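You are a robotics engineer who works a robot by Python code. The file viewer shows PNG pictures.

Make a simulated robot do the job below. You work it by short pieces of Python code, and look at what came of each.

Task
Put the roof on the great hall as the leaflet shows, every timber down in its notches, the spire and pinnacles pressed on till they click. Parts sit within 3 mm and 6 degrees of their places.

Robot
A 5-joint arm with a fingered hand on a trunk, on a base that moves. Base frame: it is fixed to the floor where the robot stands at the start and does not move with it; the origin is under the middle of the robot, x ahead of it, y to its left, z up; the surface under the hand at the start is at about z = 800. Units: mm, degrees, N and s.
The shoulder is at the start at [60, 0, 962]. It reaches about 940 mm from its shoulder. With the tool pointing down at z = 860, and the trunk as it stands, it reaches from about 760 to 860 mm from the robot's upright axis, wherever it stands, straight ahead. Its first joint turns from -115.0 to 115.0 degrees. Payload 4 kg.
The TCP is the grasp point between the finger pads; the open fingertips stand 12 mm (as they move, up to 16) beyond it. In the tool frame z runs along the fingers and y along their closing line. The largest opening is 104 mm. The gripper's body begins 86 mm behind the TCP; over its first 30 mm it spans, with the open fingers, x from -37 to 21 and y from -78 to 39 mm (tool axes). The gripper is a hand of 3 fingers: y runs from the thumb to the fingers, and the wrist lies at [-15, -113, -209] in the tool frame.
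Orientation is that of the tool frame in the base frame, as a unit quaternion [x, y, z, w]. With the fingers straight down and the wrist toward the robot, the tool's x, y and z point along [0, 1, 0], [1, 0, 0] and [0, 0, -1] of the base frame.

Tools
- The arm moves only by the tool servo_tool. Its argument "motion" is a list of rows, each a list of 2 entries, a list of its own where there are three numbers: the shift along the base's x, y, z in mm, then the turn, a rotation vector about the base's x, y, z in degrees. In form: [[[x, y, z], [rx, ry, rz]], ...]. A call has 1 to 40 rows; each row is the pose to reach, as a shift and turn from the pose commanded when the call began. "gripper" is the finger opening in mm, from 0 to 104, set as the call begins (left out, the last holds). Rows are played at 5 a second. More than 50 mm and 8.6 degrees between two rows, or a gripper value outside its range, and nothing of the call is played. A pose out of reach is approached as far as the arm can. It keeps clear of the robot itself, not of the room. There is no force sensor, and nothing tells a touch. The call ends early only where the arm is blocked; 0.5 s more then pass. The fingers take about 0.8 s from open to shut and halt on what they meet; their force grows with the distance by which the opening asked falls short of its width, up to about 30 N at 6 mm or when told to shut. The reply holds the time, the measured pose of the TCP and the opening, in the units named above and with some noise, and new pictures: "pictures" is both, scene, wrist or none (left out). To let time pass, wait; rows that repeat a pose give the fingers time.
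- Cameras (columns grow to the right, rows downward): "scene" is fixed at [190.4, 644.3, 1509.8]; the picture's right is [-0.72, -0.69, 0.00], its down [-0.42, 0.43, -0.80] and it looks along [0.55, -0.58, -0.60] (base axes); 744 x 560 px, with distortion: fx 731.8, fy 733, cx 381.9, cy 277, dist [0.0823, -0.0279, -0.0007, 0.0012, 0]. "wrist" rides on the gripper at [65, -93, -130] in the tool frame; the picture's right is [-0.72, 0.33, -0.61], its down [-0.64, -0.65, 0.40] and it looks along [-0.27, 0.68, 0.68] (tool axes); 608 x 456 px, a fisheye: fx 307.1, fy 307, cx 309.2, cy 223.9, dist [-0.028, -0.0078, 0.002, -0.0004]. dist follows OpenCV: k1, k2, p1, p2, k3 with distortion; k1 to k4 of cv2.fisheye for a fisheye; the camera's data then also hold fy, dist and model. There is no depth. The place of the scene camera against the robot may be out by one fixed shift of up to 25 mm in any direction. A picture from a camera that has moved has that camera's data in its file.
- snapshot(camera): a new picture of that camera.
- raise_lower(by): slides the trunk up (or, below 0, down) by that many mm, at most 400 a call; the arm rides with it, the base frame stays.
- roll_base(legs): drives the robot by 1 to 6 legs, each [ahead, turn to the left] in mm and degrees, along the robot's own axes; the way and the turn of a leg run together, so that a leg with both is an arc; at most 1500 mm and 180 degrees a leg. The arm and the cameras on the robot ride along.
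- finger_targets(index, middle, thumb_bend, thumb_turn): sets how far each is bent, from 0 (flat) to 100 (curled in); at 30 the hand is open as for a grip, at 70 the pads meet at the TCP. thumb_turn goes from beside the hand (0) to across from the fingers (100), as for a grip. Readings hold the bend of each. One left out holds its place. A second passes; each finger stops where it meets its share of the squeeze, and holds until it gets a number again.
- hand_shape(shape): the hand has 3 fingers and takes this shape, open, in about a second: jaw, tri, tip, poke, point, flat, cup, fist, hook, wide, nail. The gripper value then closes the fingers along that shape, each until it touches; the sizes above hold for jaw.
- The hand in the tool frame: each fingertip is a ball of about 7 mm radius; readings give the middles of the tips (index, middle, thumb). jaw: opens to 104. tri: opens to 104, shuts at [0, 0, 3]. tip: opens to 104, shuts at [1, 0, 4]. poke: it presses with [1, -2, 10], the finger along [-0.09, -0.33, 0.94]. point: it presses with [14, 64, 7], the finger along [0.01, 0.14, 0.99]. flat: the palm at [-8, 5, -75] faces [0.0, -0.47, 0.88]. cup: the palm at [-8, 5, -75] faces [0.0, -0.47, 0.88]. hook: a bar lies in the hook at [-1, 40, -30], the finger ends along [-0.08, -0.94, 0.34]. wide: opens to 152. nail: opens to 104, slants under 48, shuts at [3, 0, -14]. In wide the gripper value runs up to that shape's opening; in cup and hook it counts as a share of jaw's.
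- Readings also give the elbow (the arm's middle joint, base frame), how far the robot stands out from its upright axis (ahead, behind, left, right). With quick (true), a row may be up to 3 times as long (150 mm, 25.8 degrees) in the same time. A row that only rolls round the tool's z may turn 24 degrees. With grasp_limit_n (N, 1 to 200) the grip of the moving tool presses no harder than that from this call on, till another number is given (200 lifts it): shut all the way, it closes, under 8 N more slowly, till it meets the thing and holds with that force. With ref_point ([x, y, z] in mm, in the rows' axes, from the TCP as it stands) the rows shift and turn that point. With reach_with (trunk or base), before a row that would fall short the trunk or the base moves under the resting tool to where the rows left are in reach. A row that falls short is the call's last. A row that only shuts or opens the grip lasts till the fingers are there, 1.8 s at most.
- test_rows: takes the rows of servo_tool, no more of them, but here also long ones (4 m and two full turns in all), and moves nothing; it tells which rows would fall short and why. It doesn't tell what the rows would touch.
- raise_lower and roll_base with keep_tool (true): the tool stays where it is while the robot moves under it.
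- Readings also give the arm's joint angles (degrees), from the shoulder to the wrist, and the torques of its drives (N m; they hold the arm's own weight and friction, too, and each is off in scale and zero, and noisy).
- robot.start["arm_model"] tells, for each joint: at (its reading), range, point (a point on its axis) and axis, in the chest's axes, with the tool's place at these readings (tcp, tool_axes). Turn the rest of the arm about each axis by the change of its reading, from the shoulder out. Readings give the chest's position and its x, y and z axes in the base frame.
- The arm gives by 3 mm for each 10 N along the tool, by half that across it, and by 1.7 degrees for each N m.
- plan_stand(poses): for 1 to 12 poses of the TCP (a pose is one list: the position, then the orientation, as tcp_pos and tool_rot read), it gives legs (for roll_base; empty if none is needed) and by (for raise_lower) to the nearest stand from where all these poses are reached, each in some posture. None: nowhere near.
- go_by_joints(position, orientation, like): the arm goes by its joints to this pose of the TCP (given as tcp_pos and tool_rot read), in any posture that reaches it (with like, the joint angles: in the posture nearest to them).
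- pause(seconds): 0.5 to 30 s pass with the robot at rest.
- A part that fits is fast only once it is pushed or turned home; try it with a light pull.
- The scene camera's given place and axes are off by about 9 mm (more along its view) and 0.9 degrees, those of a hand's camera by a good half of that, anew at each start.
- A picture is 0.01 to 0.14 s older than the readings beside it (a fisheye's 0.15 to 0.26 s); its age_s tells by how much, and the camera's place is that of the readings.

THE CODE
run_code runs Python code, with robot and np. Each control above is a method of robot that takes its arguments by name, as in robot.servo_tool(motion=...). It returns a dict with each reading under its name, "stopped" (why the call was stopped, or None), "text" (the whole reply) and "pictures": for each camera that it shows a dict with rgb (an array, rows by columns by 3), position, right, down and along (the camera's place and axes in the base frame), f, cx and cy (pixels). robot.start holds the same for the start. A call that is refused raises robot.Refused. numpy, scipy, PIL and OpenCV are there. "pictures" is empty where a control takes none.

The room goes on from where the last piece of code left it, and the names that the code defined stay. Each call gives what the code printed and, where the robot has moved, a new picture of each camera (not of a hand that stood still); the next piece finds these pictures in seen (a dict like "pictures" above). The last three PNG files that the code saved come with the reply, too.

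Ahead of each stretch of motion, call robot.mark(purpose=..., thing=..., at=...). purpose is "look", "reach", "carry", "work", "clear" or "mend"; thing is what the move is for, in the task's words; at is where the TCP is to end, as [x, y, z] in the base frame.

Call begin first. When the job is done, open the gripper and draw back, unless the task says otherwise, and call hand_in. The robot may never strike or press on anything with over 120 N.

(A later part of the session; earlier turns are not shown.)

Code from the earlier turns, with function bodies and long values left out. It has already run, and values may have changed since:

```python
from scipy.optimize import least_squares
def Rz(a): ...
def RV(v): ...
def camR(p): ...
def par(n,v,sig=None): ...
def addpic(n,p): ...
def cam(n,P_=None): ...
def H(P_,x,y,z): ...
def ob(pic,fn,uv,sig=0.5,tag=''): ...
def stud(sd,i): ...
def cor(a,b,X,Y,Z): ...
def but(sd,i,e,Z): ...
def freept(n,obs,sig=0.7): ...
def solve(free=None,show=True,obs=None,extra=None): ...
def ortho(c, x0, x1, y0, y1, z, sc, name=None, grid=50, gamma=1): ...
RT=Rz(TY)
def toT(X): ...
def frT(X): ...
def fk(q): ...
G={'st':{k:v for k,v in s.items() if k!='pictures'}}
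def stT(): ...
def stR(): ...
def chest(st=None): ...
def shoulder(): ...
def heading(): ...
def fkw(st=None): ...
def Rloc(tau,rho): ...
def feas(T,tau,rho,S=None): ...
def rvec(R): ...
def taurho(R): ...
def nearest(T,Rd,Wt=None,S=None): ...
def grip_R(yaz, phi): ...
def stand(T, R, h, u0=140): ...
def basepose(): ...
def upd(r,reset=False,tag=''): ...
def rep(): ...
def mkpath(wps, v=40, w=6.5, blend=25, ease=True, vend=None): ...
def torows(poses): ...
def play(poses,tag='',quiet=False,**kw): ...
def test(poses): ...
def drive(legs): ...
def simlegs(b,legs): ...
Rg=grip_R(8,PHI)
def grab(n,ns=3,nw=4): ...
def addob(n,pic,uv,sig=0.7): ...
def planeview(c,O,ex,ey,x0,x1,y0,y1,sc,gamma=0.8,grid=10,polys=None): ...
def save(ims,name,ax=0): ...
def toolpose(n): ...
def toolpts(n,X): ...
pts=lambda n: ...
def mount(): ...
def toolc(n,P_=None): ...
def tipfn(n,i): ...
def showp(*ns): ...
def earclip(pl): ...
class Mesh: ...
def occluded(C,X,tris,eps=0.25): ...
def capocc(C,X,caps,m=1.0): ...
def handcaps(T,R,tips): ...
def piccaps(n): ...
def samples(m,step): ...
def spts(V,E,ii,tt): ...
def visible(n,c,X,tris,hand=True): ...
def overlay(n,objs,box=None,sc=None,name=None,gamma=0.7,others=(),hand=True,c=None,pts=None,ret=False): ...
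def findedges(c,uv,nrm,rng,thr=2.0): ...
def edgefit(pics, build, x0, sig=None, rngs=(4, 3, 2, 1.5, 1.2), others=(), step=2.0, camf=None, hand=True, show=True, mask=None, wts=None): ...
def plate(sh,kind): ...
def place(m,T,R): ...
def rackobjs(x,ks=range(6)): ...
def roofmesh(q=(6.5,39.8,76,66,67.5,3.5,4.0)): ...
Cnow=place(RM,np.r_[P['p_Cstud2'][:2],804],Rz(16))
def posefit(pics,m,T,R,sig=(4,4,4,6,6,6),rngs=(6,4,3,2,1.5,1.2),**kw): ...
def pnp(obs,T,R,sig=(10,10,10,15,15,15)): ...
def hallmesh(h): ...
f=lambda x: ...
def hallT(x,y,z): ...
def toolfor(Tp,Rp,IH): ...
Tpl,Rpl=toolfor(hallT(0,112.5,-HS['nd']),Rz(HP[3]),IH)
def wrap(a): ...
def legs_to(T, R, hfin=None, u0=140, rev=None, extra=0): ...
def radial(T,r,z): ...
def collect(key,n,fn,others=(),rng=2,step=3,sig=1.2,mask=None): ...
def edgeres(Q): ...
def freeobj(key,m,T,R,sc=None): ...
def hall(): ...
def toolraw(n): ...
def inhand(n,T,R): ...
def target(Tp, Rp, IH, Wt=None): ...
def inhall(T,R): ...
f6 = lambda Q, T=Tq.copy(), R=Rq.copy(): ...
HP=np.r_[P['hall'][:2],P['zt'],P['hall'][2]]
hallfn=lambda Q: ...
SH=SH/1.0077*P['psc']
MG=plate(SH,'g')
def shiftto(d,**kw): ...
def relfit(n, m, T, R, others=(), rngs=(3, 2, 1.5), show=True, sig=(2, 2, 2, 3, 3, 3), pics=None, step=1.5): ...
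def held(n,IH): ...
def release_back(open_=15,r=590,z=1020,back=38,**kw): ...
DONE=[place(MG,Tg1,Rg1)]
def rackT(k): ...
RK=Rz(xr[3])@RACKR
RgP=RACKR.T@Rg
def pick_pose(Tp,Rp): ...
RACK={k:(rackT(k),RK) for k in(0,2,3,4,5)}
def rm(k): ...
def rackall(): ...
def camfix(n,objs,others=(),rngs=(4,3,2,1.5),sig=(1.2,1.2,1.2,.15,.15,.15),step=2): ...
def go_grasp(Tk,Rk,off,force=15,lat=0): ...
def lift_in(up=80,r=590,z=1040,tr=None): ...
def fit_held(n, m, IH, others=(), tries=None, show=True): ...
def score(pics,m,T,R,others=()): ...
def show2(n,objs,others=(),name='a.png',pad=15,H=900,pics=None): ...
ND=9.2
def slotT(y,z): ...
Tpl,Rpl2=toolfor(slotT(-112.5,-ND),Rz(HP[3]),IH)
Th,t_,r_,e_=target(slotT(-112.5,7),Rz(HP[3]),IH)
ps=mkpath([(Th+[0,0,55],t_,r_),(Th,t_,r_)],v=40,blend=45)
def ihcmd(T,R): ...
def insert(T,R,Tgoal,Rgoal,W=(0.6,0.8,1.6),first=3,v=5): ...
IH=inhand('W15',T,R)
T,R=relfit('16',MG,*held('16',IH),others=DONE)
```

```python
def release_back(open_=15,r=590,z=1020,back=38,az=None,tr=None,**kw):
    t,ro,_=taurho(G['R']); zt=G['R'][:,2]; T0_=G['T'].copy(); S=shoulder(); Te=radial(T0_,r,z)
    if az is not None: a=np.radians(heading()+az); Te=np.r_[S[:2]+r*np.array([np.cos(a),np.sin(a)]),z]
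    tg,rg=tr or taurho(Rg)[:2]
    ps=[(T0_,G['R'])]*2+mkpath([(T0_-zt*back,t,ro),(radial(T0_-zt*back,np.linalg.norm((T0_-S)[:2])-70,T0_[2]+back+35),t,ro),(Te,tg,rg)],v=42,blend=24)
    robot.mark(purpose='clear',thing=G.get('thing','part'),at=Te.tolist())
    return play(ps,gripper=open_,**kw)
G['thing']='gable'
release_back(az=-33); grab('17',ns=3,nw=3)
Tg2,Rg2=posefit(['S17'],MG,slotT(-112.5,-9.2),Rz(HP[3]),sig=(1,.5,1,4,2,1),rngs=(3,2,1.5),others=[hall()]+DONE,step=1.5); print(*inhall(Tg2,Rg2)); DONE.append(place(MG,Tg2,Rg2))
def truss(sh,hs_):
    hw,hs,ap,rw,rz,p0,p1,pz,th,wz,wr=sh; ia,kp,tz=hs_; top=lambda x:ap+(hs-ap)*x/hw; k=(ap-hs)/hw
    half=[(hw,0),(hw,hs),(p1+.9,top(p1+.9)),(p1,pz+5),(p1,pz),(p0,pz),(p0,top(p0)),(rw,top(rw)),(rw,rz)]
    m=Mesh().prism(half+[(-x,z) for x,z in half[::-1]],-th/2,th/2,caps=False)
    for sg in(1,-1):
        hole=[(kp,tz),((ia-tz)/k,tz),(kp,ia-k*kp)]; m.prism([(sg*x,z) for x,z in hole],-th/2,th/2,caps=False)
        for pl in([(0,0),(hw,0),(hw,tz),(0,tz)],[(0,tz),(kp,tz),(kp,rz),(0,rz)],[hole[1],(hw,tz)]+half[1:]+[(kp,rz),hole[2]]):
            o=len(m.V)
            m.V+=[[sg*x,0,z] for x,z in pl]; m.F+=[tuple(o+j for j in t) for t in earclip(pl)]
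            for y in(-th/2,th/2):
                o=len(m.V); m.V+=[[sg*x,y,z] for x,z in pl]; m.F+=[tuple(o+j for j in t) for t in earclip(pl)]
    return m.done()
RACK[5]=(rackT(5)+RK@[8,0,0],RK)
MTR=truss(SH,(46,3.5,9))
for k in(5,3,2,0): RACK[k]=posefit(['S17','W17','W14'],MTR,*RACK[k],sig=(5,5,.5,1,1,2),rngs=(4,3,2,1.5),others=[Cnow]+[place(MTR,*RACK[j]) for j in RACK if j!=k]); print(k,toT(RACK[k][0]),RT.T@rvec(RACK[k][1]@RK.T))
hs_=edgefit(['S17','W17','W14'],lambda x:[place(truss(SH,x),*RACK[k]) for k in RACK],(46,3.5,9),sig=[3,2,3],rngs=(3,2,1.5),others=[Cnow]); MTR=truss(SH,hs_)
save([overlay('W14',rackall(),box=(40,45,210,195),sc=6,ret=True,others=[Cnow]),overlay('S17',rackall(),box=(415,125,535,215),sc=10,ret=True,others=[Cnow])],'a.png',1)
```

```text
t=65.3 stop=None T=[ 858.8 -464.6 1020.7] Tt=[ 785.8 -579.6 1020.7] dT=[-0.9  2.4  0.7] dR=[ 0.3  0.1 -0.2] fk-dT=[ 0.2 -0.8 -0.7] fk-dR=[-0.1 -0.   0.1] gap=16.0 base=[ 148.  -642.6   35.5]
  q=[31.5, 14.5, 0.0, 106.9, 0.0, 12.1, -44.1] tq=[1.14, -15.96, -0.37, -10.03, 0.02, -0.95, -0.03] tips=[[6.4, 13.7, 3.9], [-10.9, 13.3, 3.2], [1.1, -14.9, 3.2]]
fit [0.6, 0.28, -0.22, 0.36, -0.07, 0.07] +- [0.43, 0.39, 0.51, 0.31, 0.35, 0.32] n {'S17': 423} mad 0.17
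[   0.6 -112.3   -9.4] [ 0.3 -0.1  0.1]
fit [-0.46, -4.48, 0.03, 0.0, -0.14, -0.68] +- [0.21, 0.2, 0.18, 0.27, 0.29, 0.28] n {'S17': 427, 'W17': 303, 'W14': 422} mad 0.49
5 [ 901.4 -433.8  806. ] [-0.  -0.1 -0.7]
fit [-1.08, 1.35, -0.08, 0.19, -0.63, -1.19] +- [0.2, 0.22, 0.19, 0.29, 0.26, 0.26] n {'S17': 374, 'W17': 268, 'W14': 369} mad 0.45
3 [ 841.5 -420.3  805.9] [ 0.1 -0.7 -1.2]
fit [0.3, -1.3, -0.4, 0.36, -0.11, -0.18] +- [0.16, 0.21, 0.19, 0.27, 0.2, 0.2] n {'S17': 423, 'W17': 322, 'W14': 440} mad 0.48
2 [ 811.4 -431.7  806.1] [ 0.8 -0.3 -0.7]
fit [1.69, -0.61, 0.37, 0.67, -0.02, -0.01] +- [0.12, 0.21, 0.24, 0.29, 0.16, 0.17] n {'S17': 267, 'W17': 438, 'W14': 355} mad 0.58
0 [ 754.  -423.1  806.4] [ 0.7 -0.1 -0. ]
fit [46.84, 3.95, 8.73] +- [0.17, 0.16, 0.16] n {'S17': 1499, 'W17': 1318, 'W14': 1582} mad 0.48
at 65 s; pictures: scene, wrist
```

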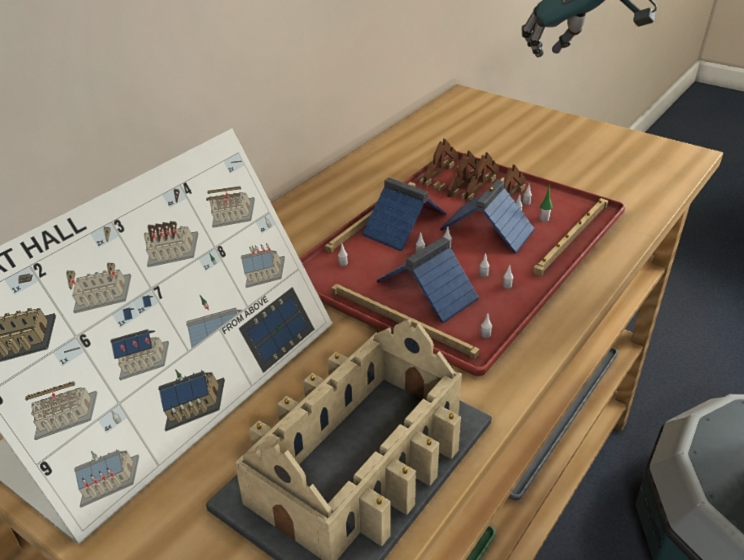

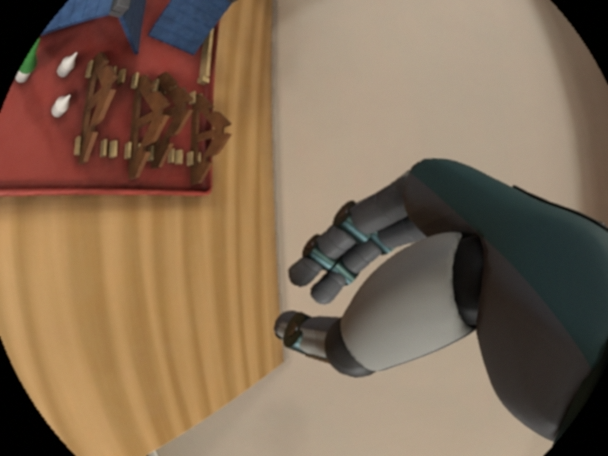

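```python
def legs2(T,R,hfin=None,uend=145,ulane=145,fwd=None):
    # turn (on a small arc back to the lane), straight, turn (on a small arc to uend)
    b=basepose(); up=stand(T,R,hfin if hfin is not None else 90,uend)[0][1]>b[1]; sgn=1 if up else -1
    def mk(x):
        t1=x[0]; hd=b[2]+t1; a1=0
        if b[0]>ulane+6 and abs(t1)>20: a1=-(b[0]-ulane)/(simlegs([0,0,b[2]],[[1,t1]])[0])
        L=[[a1,t1],[x[1],0]]
        if hfin is not None:
            t2=hfin-hd; a2=(uend-ulane)/(simlegs([0,0,hd],[[1,t2]])[0]) if uend>ulane else 0; L.append([a2,t2])
        return L
    def res(x): e=simlegs(b,mk(x)); return e[:2]-stand(T,R,e[2],uend)[0][:2]
    o=least_squares(res,[90-b[2],sgn*300.]); L=[l for l in mk(o.x) if abs(l[0])>.5 or abs(l[1])>.3]; e=simlegs(b,L)
    print('legs',np.round(L,1).tolist(),'->',e,np.round(stand(T,R,e[2],uend)[1:],1),o.fun); return L
def approach_truss(k,tag,hfin=0,uend=145):
    Tk,Rk=pick_pose(RACK[k][0],RK); G['thing']='truss'
    robot.mark(purpose='reach',thing='truss',at=Tk.tolist())
    drive(legs2(Tk,Rk,hfin=hfin,uend=uend))
    t_,r_,e_=nearest(Tk,Rk); print('orientation error',e_); zk=Rk[:,2]
    ps=mkpath([(Tk-zk*75,t_,r_),(Tk-zk*34,t_,r_)],v=38,blend=30); r=test(ps+[(Tk,ps[-1][1])])
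    if 'every row' not in r['text']: return
    play(ps,gripper=11.5); grab(tag,ns=2,nw=3)
    off=camfix(tag,rackall(),[Cnow],sig=(.8,.8,.8,.15,.15,.15))
    RACK[k]=posefit(['W'+tag,'S'+tag],MTR,*RACK[k],sig=(1,1,.5,1,1,1),rngs=(3,2,1.5),others=[Cnow]+[place(MTR,*RACK[j]) for j in RACK if j!=k])
    overlay('W'+tag,rackall(),name='a.png',others=[Cnow],box=(120,200,360,440)); return off
off=approach_truss(5,'18',uend=172)
```

```text
legs [[0.0, 54.8], [661.3, 0.0], [42.5, -90.3]] -> [172.   45.8   0. ] [667.3 -33.7] [ 0. -0.]
t=75.1 stop=None T=[ 762.8 -173.1 1019.3] Tt=[ 731.3 -277.6 1019.3] dT=[0. 0. 0.] dR=[ 0.   0.  -0.1] fk-dT=[-2.   0.4  0.3] fk-dR=[-0.  -0.   0.1] gap=16.0 base=[177.   46.9  -0.5]
  q=[31.4, 14.4, 0.0, 107.0, 0.0, 12.1, -44.1] tq=[0.65, -15.64, -0.34, -10.24, 0.04, -0.83, 0.01] tips=[[6.4, 13.7, 3.9], [-10.9, 13.3, 3.2], [1.1, -14.9, 3.2]]
orientation error [-0.1  0.  -0.1]
every row is in reach
fingertips at the last pose, as now bent (base frame): [[963.0, -281.0, 849.0], [965.0, -295.0, 859.0], [935.0, -290.0, 853.0]]
t=77.4 stop=None T=[ 947.1 -271.1  884.6] Tt=[ 900.2 -400.3  884.6] dT=[-0.9 -0.8 -0.2] dR=[-0.1 -0.  -0.1] fk-dT=[-1.6  0.7  0.2] fk-dR=[-0.1  0.   0.2] gap=11.2 base=[176.6  46.9  -0.5]
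  q=[32.4, 59.6, 0.0, 54.1, 0.0, 19.7, -44.7] tq=[0.49, -27.5, -0.27, -10.66, 0.04, -0.89, -0.04] tips=[[5.6, 13.4, 3.7], [-11.1, 13.0, 3.5], [0.4, -14.0, 3.1]]
fit [-1.48, 0.35, 0.04, 0.2, -0.19, -0.34] +- [0.17, 0.24, 0.27, 0.1, 0.06, 0.05] n {'W18': 1018} mad 0.63
tool-cmd [-2.4  0.1 -1.1] [ 0.2 -0.2 -0.3]
fit [0.85, -0.78, -0.01, 0.02, -0.33, 0.58] +- [0.25, 0.36, 0.31, 0.22, 0.19, 0.14] n {'W18': 338, 'S18': 312} mad 0.37
at 77 s; pictures: scene, wrist, a.png
```

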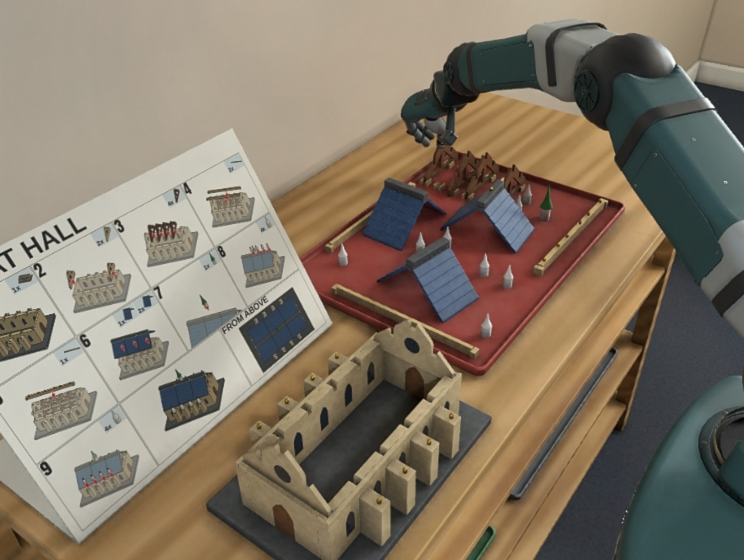

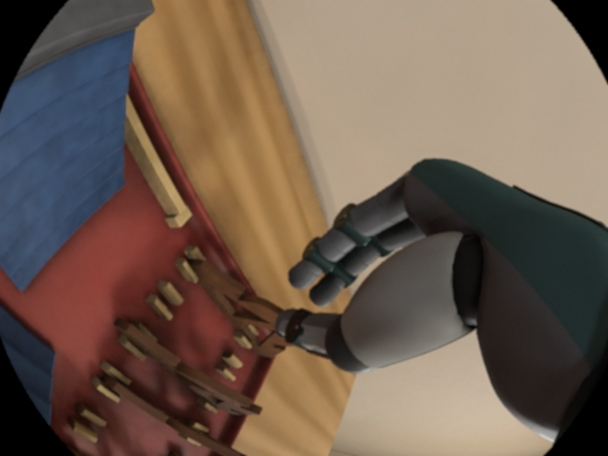

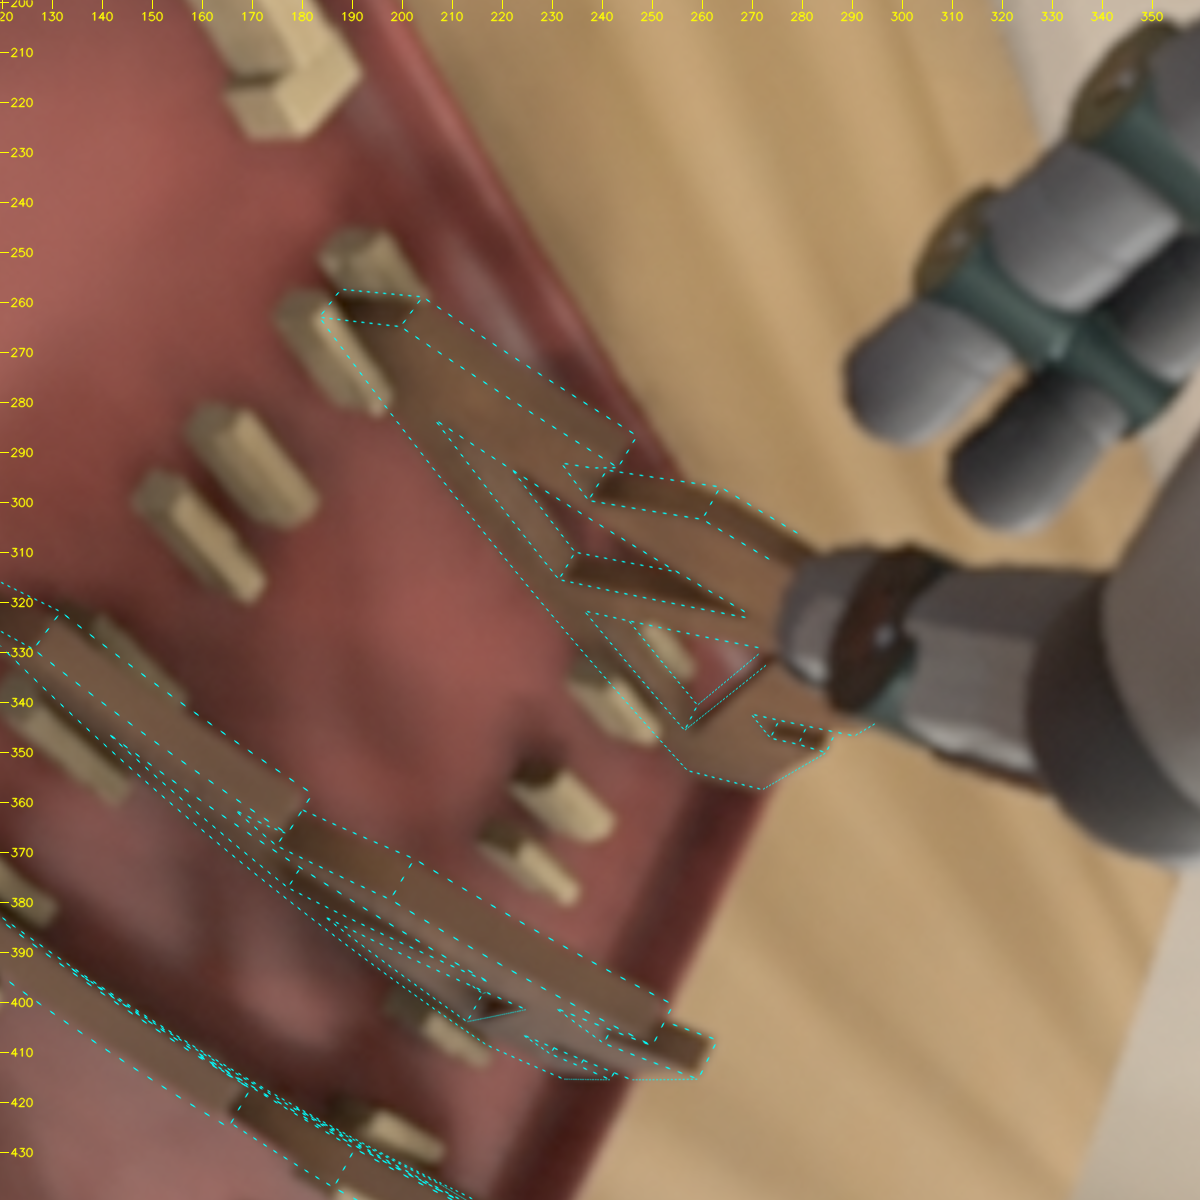

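```python
GL=np.array([-16.5,0,48.0]); IHN=(-RgP.T@GL,RgP.T); IHN=(RV([-2,0,-1])@IHN[0],RV([-2,0,-1])@IHN[1])
print(rvec(IH[1]@(RgP.T).T))
def take_truss(k,tag,off,y):
    global IH
    Tk,Rk=pick_pose(RACK[k][0],RK)
    go_grasp(Tk,Rk,off)
    robot.mark(purpose='carry',thing='truss',at=hallT(-18,y,39).tolist())
    lift_in(tr=taurho(Rpl)[:2]); grab(tag,ns=2,nw=3); del RACK[k]
    T,R,IH=fit_held(tag,MTR,IH); show2(tag,[place(MTR,T,R)])
    Tp,Rp=toolfor(slotT(y,-ND),Rz(HP[3]),IH)
    for h in(90,60,30): print(h,stand(Tp,Rp,h,145))
take_truss(5,'19',off,67.5)
```

```text
[2.9 1.5 1.3]
t=79.6 stop=None T=[ 952.7 -288.7  856.4] Tt=[ 903.2 -418.5  856.4] dT=[-1.2  0.1  1.3] dR=[-0.2  0.2 -0. ] fk-dT=[-1.4 -0.2 -0.7] fk-dR=[0.1 0.  0.1] gap=0.0 base=[176.6  46.8  -0.5]
  q=[33.4, 65.5, 0.0, 47.5, 0.0, 20.6, -44.8] tq=[0.21, -27.72, -0.33, -10.79, 0.05, -0.91, 0.08] tips=[[5.9, 7.2, 3.4], [-11.0, 6.9, 4.1], [-0.3, -7.8, 2.5]]
t=82.5 stop=None T=[ 753.9 -186.8 1039.8] Tt=[ 720.6 -289.9 1039.8] dT=[-0.4  1.  -0.2] dR=[ 0.2 -0.1 -0.3] fk-dT=[-1.9  0.6  0.4] fk-dR=[-0.1 -0.2  0.1] gap=0.0 base=[176.7  46.9  -0.5]
  q=[33.1, 11.7, 0.0, 108.5, 0.0, 10.0, -41.6] tq=[0.78, -14.84, -0.27, -10.99, 0.05, -0.85, 0.03] tips=[[5.1, 7.4, 4.3], [-11.0, 6.9, 4.1], [0.0, -7.1, 2.7]]
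fit [0.2, -0.09, -0.29, 0.09, -0.2, -0.03] +- [0.24, 0.32, 0.25, 0.16, 0.2, 0.14] n {'W19': 380, 'S19': 366} mad 0.28
score 0.72 tcp in part [-18.   -1.1  51.3] rot vs last [-0.2 -0.6  0.1]
90 (array([ 145., -522.,   90.]), np.float64(701.071280546384), np.float64(58.65756640832475))
60 (array([ 145. , -464.7,   60. ]), np.float64(643.3958081675322), np.float64(58.65756640832475))
30 (array([ 145. , -406.7,   30. ]), np.float64(601.1744320356772), np.float64(58.65756640832475))
at 83 s; pictures: scene, wrist, a.png
```

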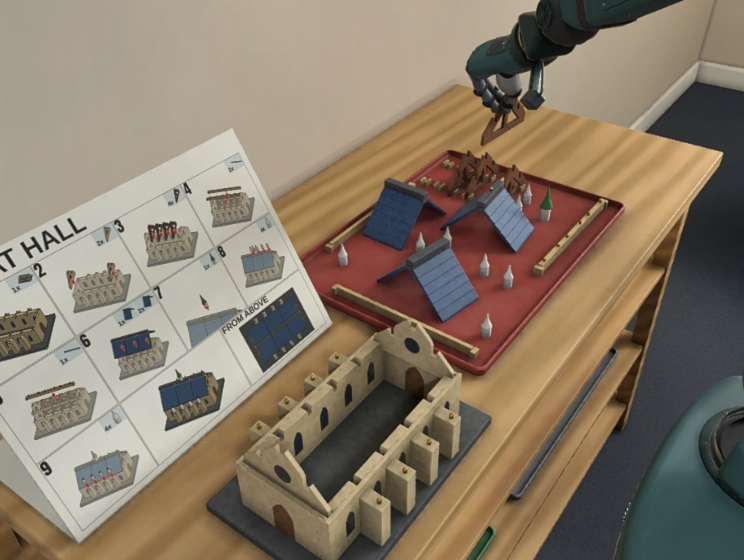

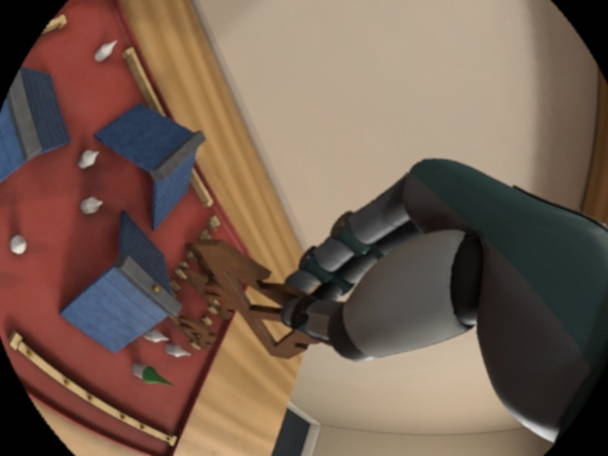

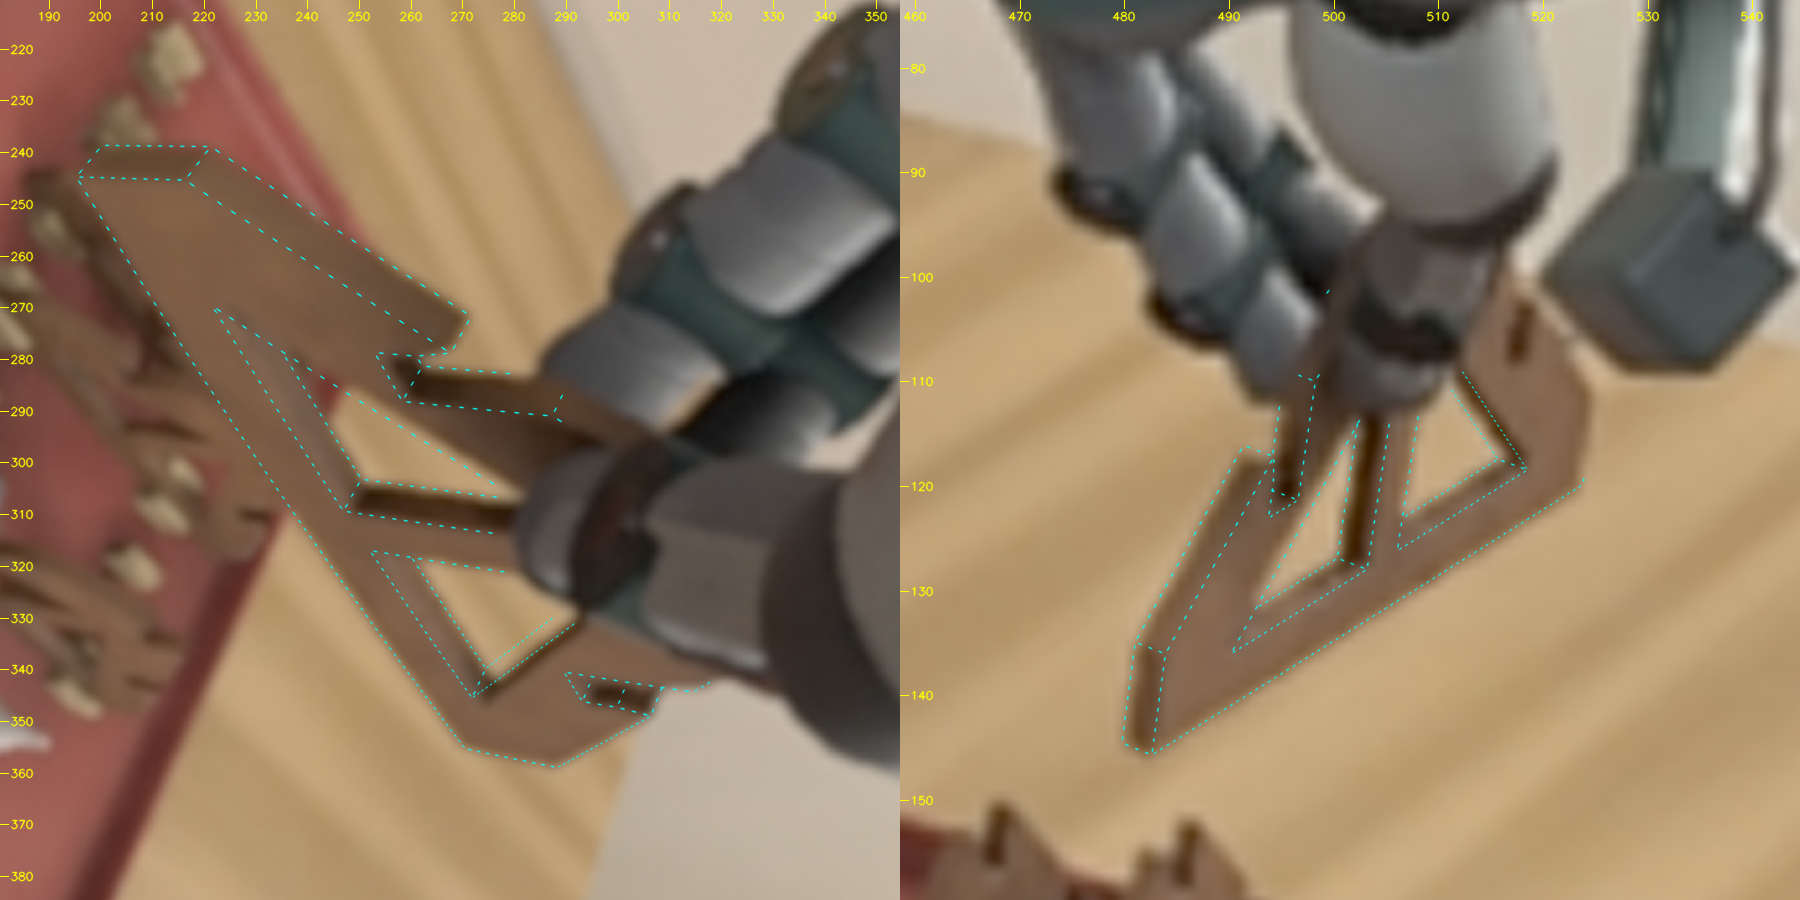

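```python
def bring_truss(y,t1,t2,hfin):
    global IH
    Tp,Rp=toolfor(slotT(y,-ND),Rz(HP[3]),IH)
    drive(legs2(Tp,Rp,hfin=hfin)); grab(t1,ns=2,nw=3)
    T,R,IH=fit_held(t1,MTR,IH,tries=[(0,0,0),(0,0,-2),(0,0,2)])
    Th,t_,r_,e_=target(slotT(y,7),Rz(HP[3]),IH,np.diag((0.6,0.8,1.6))@Rz(HP[3]).T); print(toT(Th),t_,r_,e_)
    ps=mkpath([(Th+[0,0,85],t_,r_),(Th,t_,r_)],v=40,blend=40); r=test(ps)
    if 'every row' not in r['text']: return
    play(ps); grab(t2,ns=2,nw=3)
    T,R=relfit(t2,MTR,*held(t2,IH),others=DONE)
    show2(t2,[place(MTR,T,R),hall()],others=DONE,pad=25); return T,R
T,R=bring_truss(67.5,'20','21',60)
```

```text
legs [[-49.7, 90.5], [-480.1, 0.0], [0.0, -30.0]] -> [ 145.  -464.7   60. ] [643.4  58.7] [-0.  0.]
t=90.8 stop=None T=[ 721.8  -56.2 1040.4] Tt=[ 707.  -156.1 1040.4] dT=[0. 0. 0.] dR=[-0.2 -0.   0.1] fk-dT=[-0.4 -0.   0. ] fk-dR=[ 0.2  0.  -0.1] gap=0.0 base=[ 146.5 -461.3   59.9]
  q=[33.2, 11.8, 0.0, 108.2, 0.0, 10.5, -42.0] tq=[0.85, -15.3, -0.38, -10.52, 0.02, -0.91, -0.04] tips=[[5.1, 7.4, 4.3], [-11.0, 6.9, 4.1], [-0.9, -6.6, 3.3]]
fit [-0.09, -0.03, 0.06, -0.14, 0.16, -0.0] +- [0.13, 0.07, 0.1, 0.18, 0.16, 0.09] n {'W20': 389, 'S20': 352} mad 0.3
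score 0.65 tcp in part [-17.7  -1.2  49.4] rot vs last [ 1.   0.8 -1.3]
[601.  259.2 940.7] 50.14113216606127 -43.46707769115406 [0.2 0.2 0.1]
every row is in reach
fingertips at the last pose, as now bent (base frame): [[556.0, 347.0, 935.0], [569.0, 349.0, 943.0], [562.0, 334.0, 938.0]]
t=95.0 stop=None T=[558.5 340.3 940. ] Tt=[600.4 259.3 940. ] dT=[-0.6  0.  -0.7] dR=[-0.2 -0.1  0. ] fk-dT=[0.  0.2 1. ] fk-dR=[-0.1  0.1  0. ] gap=0.0 base=[ 146.5 -461.3   60. ]
  q=[1.4, 52.5, 0.0, 59.5, 0.0, 18.1, -43.5] tq=[0.69, -26.71, -0.42, -10.99, 0.03, -0.82, 0.01] tips=[[4.8, 6.1, 3.7], [-11.0, 6.9, 4.1], [0.3, -6.9, 4.1]]
fit [0.19, -0.76, 0.93, 0.73, -0.46, -0.59] +- [0.09, 0.07, 0.07, 0.18, 0.11, 0.07] n {'W21': 406, 'S21': 426} mad 0.45
cam err [-0.47, 0.6, -1.71, 0.12, -0.08, -0.14] in hall [-0.8 66.2  7.1] [ 0.6 -0.2 -0.4]
at 95 s; pictures: scene, wrist, a.png
```

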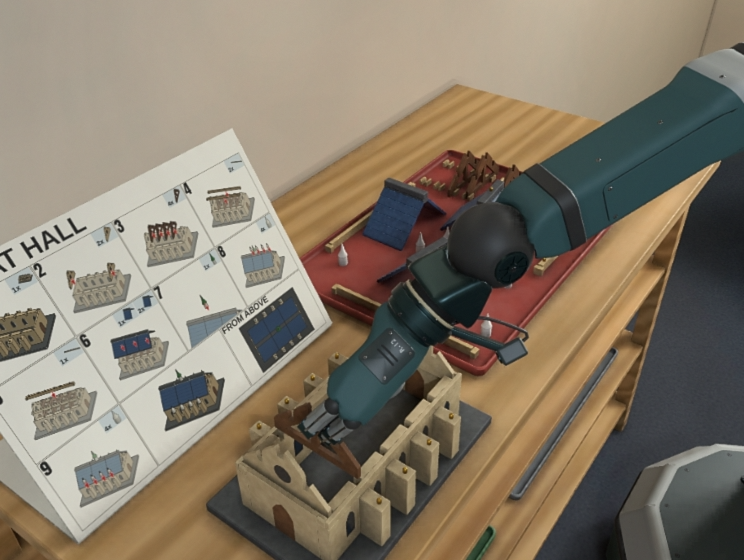

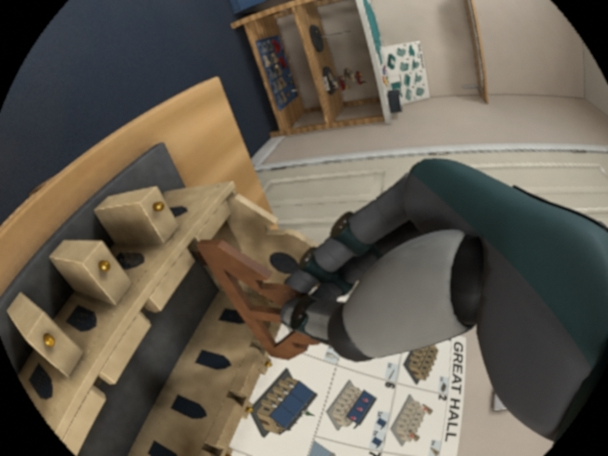

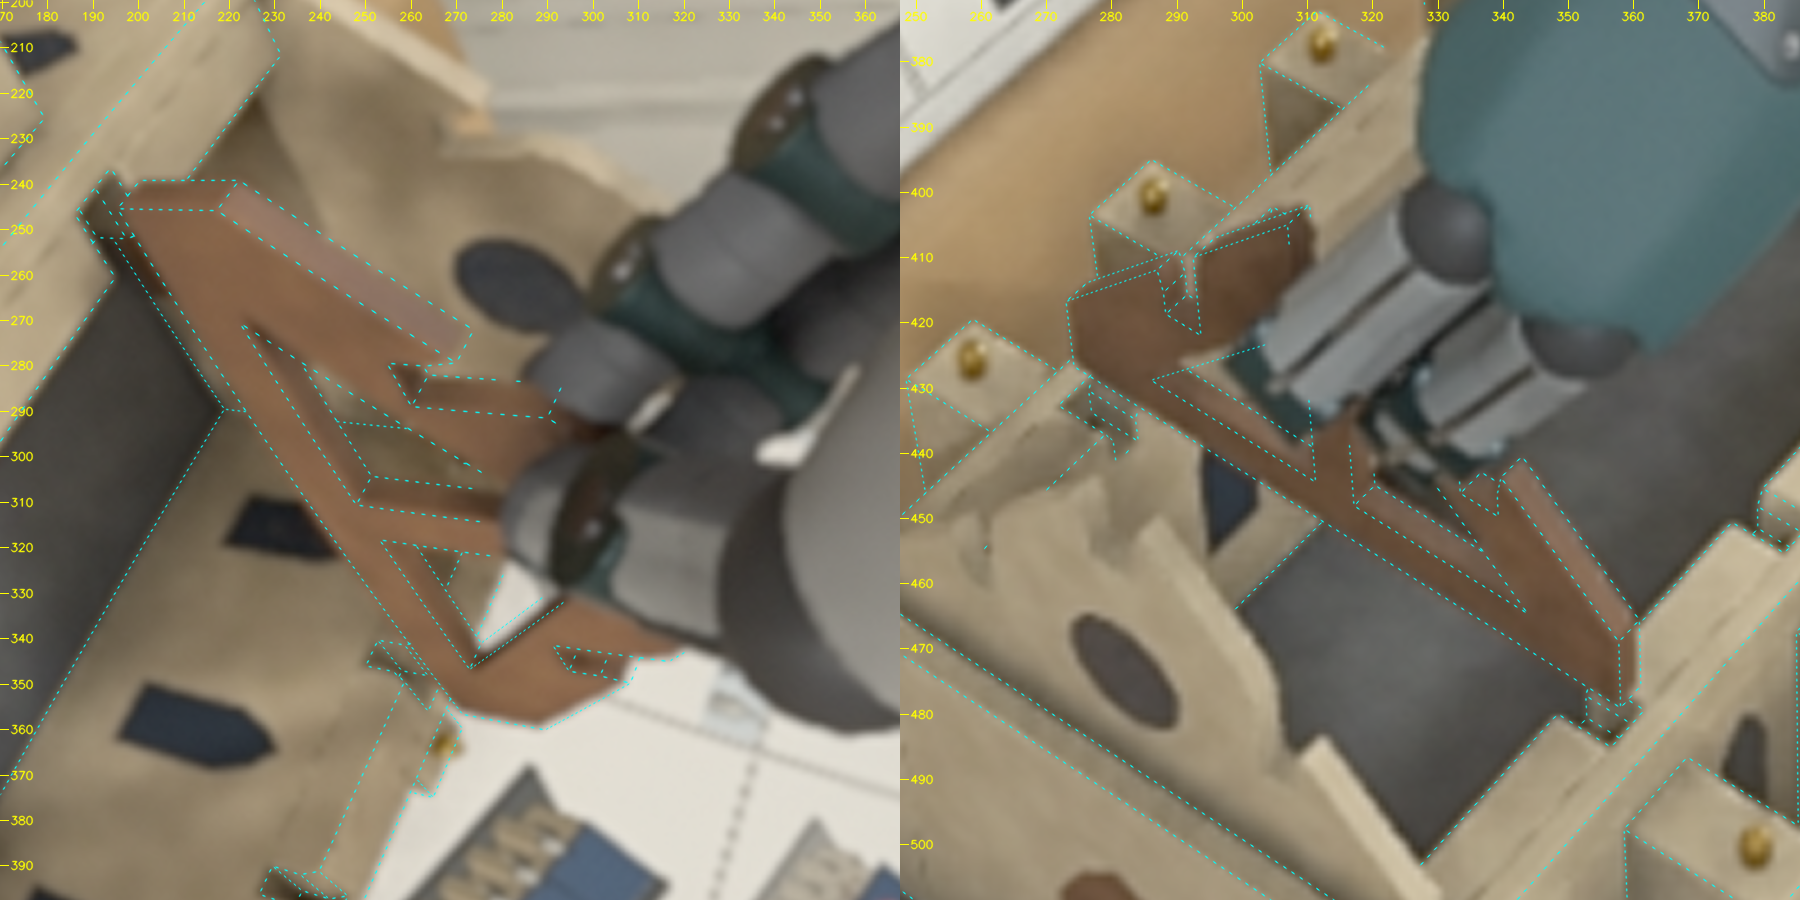

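```python
def seat_truss(y,T,R,tprev,tag):
    global IH
    IH=inhand('W'+tprev,T,R)
    insert(T,R,hallT(0.3,y,-8.9),Rz(HP[3])); grab(tag,ns=2,nw=3)
    T,R=relfit(tag,MTR,*held(tag,IH),others=DONE)
    show2(tag,[place(MTR,T,R),hall()],others=DONE,pad=25); return T,R
T,R=seat_truss(67.5,T,R,'21','22')
```

```text
left error [-0.2 -0.2 -0.1] shift [  1.1   1.9 -16. ]
t=96.3 stop=None T=[559.1 341.9 923.8] Tt=[601.2 260.8 923.8] dT=[-0.8 -0.5 -0.9] dR=[-0.1  0.3 -0.1] fk-dT=[0.5 0.8 0.2] fk-dR=[ 0. -0. -0.] gap=0.0 base=[ 146.5 -461.3   60. ]
  q=[1.4, 54.5, 0.0, 58.3, 0.0, 18.0, -43.7] tq=[0.44, -26.85, -0.38, -11.12, 0.0, -1.01, 0.0] tips=[[4.8, 6.1, 3.7], [-11.0, 6.9, 4.1], [0.3, -6.9, 4.1]]
fit [0.69, 0.54, -0.57, 0.17, -0.02, -0.1] +- [0.09, 0.08, 0.08, 0.2, 0.13, 0.08] n {'W22': 374, 'S22': 416} mad 0.45
cam err [0.14, 0.37, 0.71, 0.07, -0.15, -0.05] in hall [ 0.5 68.1 -8.3] [ 0.2  0.1 -0.3]
at 96 s; pictures: scene, wrist, a.png
```

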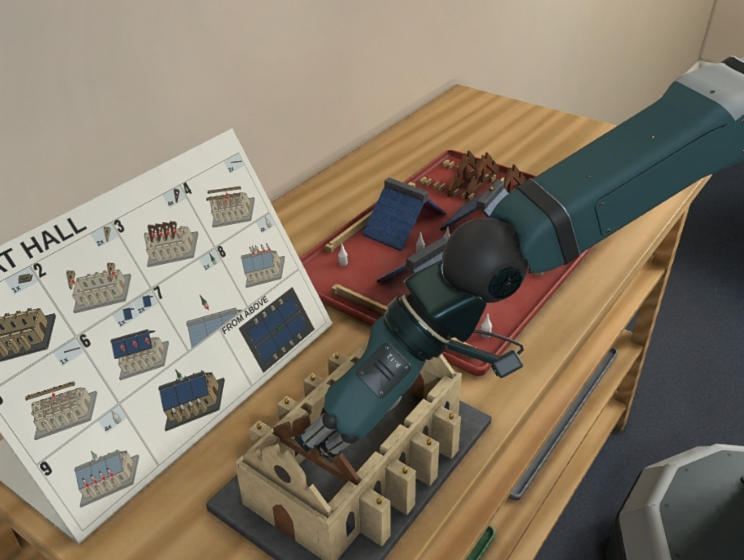

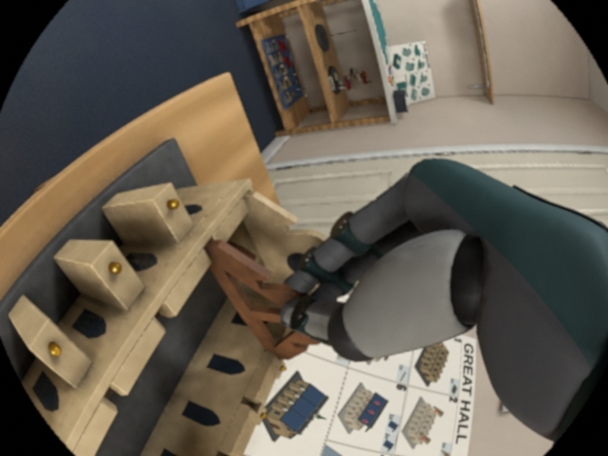

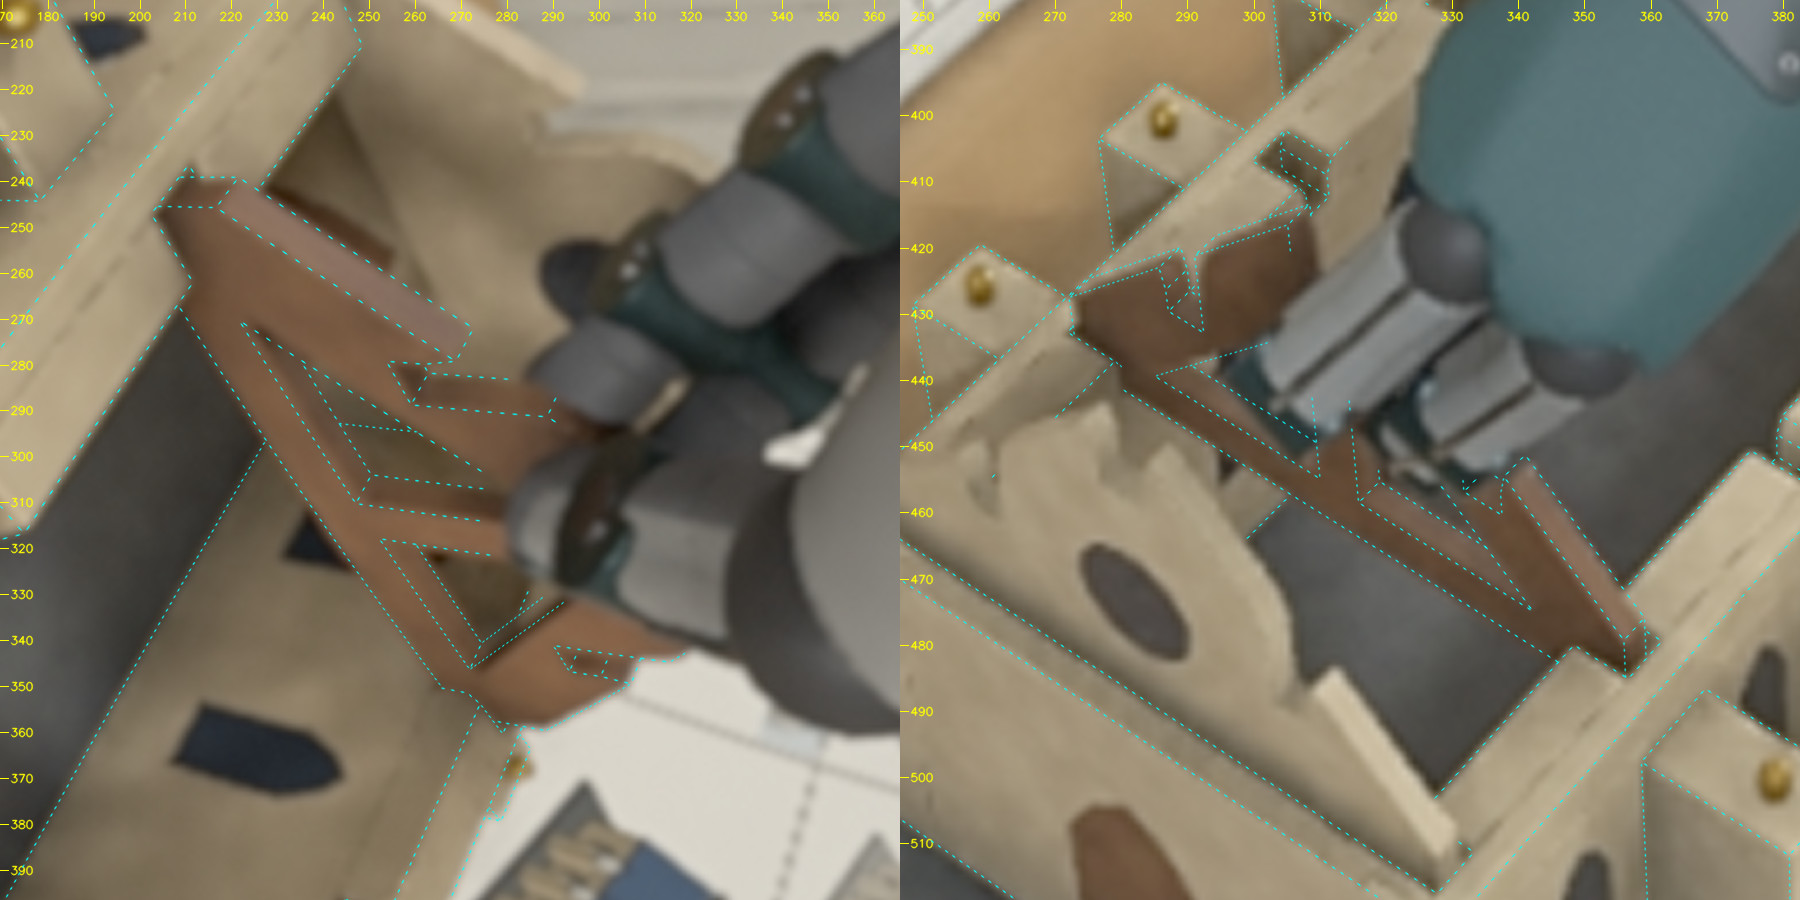

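```python
def check_plate(y,tag,m=None):
    m=m or MTR
    T,R=posefit(['S'+tag],m,hallT(0.3,y,-9.2),Rz(HP[3]),sig=(1,.5,1.5,4,2,1),rngs=(3,2,1.5),others=[hall()]+DONE,step=1.5); print('seated',*inhall(T,R)); DONE.append(place(m,T,R))
release_back(az=-55); grab('23',ns=2,nw=2); check_plate(67.5,'23')
off=approach_truss(3,'24',hfin=30)
```

```text
t=101.7 stop=None T=[ 807.2 -248.5 1019.8] Tt=[ 764.8 -358.4 1019.8] dT=[ 0.4 -0.3 -0.2] dR=[ 0.1  0.  -0.1] fk-dT=[-0.7  0.9  0.4] fk-dR=[-0.   0.   0.1] gap=15.0 base=[ 146.5 -461.4   60. ]
  q=[53.6, 14.5, 0.0, 106.8, 0.0, 12.2, -44.3] tq=[1.1, -16.42, -0.37, -9.95, 0.0, -0.93, -0.03] tips=[[5.5, 14.5, 3.3], [-11.1, 15.7, 3.6], [0.4, -16.1, 3.0]]
fit [0.15, 0.04, 0.13, 0.13, 0.2, -0.55] +- [0.53, 0.35, 0.71, 0.21, 0.34, 0.22] n {'S23': 561} mad 0.28
seated [ 0.5 67.5 -9.1] [ 0.2  0.2 -0.5]
legs [[0.0, 30.2], [473.7, 0.0], [0.0, -60.2]] -> [145.   12.3  30. ] [637.5 -33.7] [-0.  0.]
t=108.7 stop=None T=[ 756.5 -100.5 1021.2] Tt=[ 735.2 -204.8 1021.2] dT=[0. 0. 0.] dR=[ 0.  -0.1  0. ] fk-dT=[ 0.  -0.8 -0.9] fk-dR=[-0.   0.1 -0. ] gap=15.0 base=[146.5  10.9  30.3]
  q=[53.7, 14.6, 0.0, 106.6, 0.0, 12.3, -44.4] tq=[1.09, -15.62, -0.21, -10.4, 0.05, -0.86, -0.03] tips=[[5.5, 14.5, 3.3], [-11.1, 15.7, 3.6], [0.4, -16.1, 3.0]]
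orientation error [ 0. -0.  0.]
every row is in reach
fingertips at the last pose, as now bent (base frame): [[903.0, -277.0, 847.0], [905.0, -291.0, 855.0], [873.0, -286.0, 851.0]]
t=111.0 stop=None T=[ 886.8 -265.2  882.7] Tt=[ 841.3 -386.   882.7] dT=[-0.2  0.5 -0.5] dR=[0.  0.4 0.1] fk-dT=[ 0.2 -0.3 -0.9] fk-dR=[ 0.1  0.  -0. ] gap=11.2 base=[146.5  10.9  30.4]
  q=[63.0, 54.5, 0.0, 64.1, 0.0, 15.3, -44.5] tq=[0.74, -25.97, -0.39, -10.89, 0.0, -0.94, -0.03] tips=[[6.0, 13.4, 4.7], [-11.3, 13.2, 4.3], [-0.2, -14.4, 3.5]]
fit [2.06, -1.69, -2.91, 0.42, -0.21, -0.77] +- [0.21, 0.27, 0.32, 0.1, 0.08, 0.06] n {'W24': 918} mad 0.73
tool-cmd [-0.1 -3.2 -3.6] [ 0.5  0.1 -0.7]
fit [0.1, -0.72, -0.17, 0.1, 0.53, 1.23] +- [0.26, 0.36, 0.32, 0.23, 0.21, 0.15] n {'W24': 333, 'S24': 257} mad 0.43
at 111 s; pictures: scene, wrist, a.png
```

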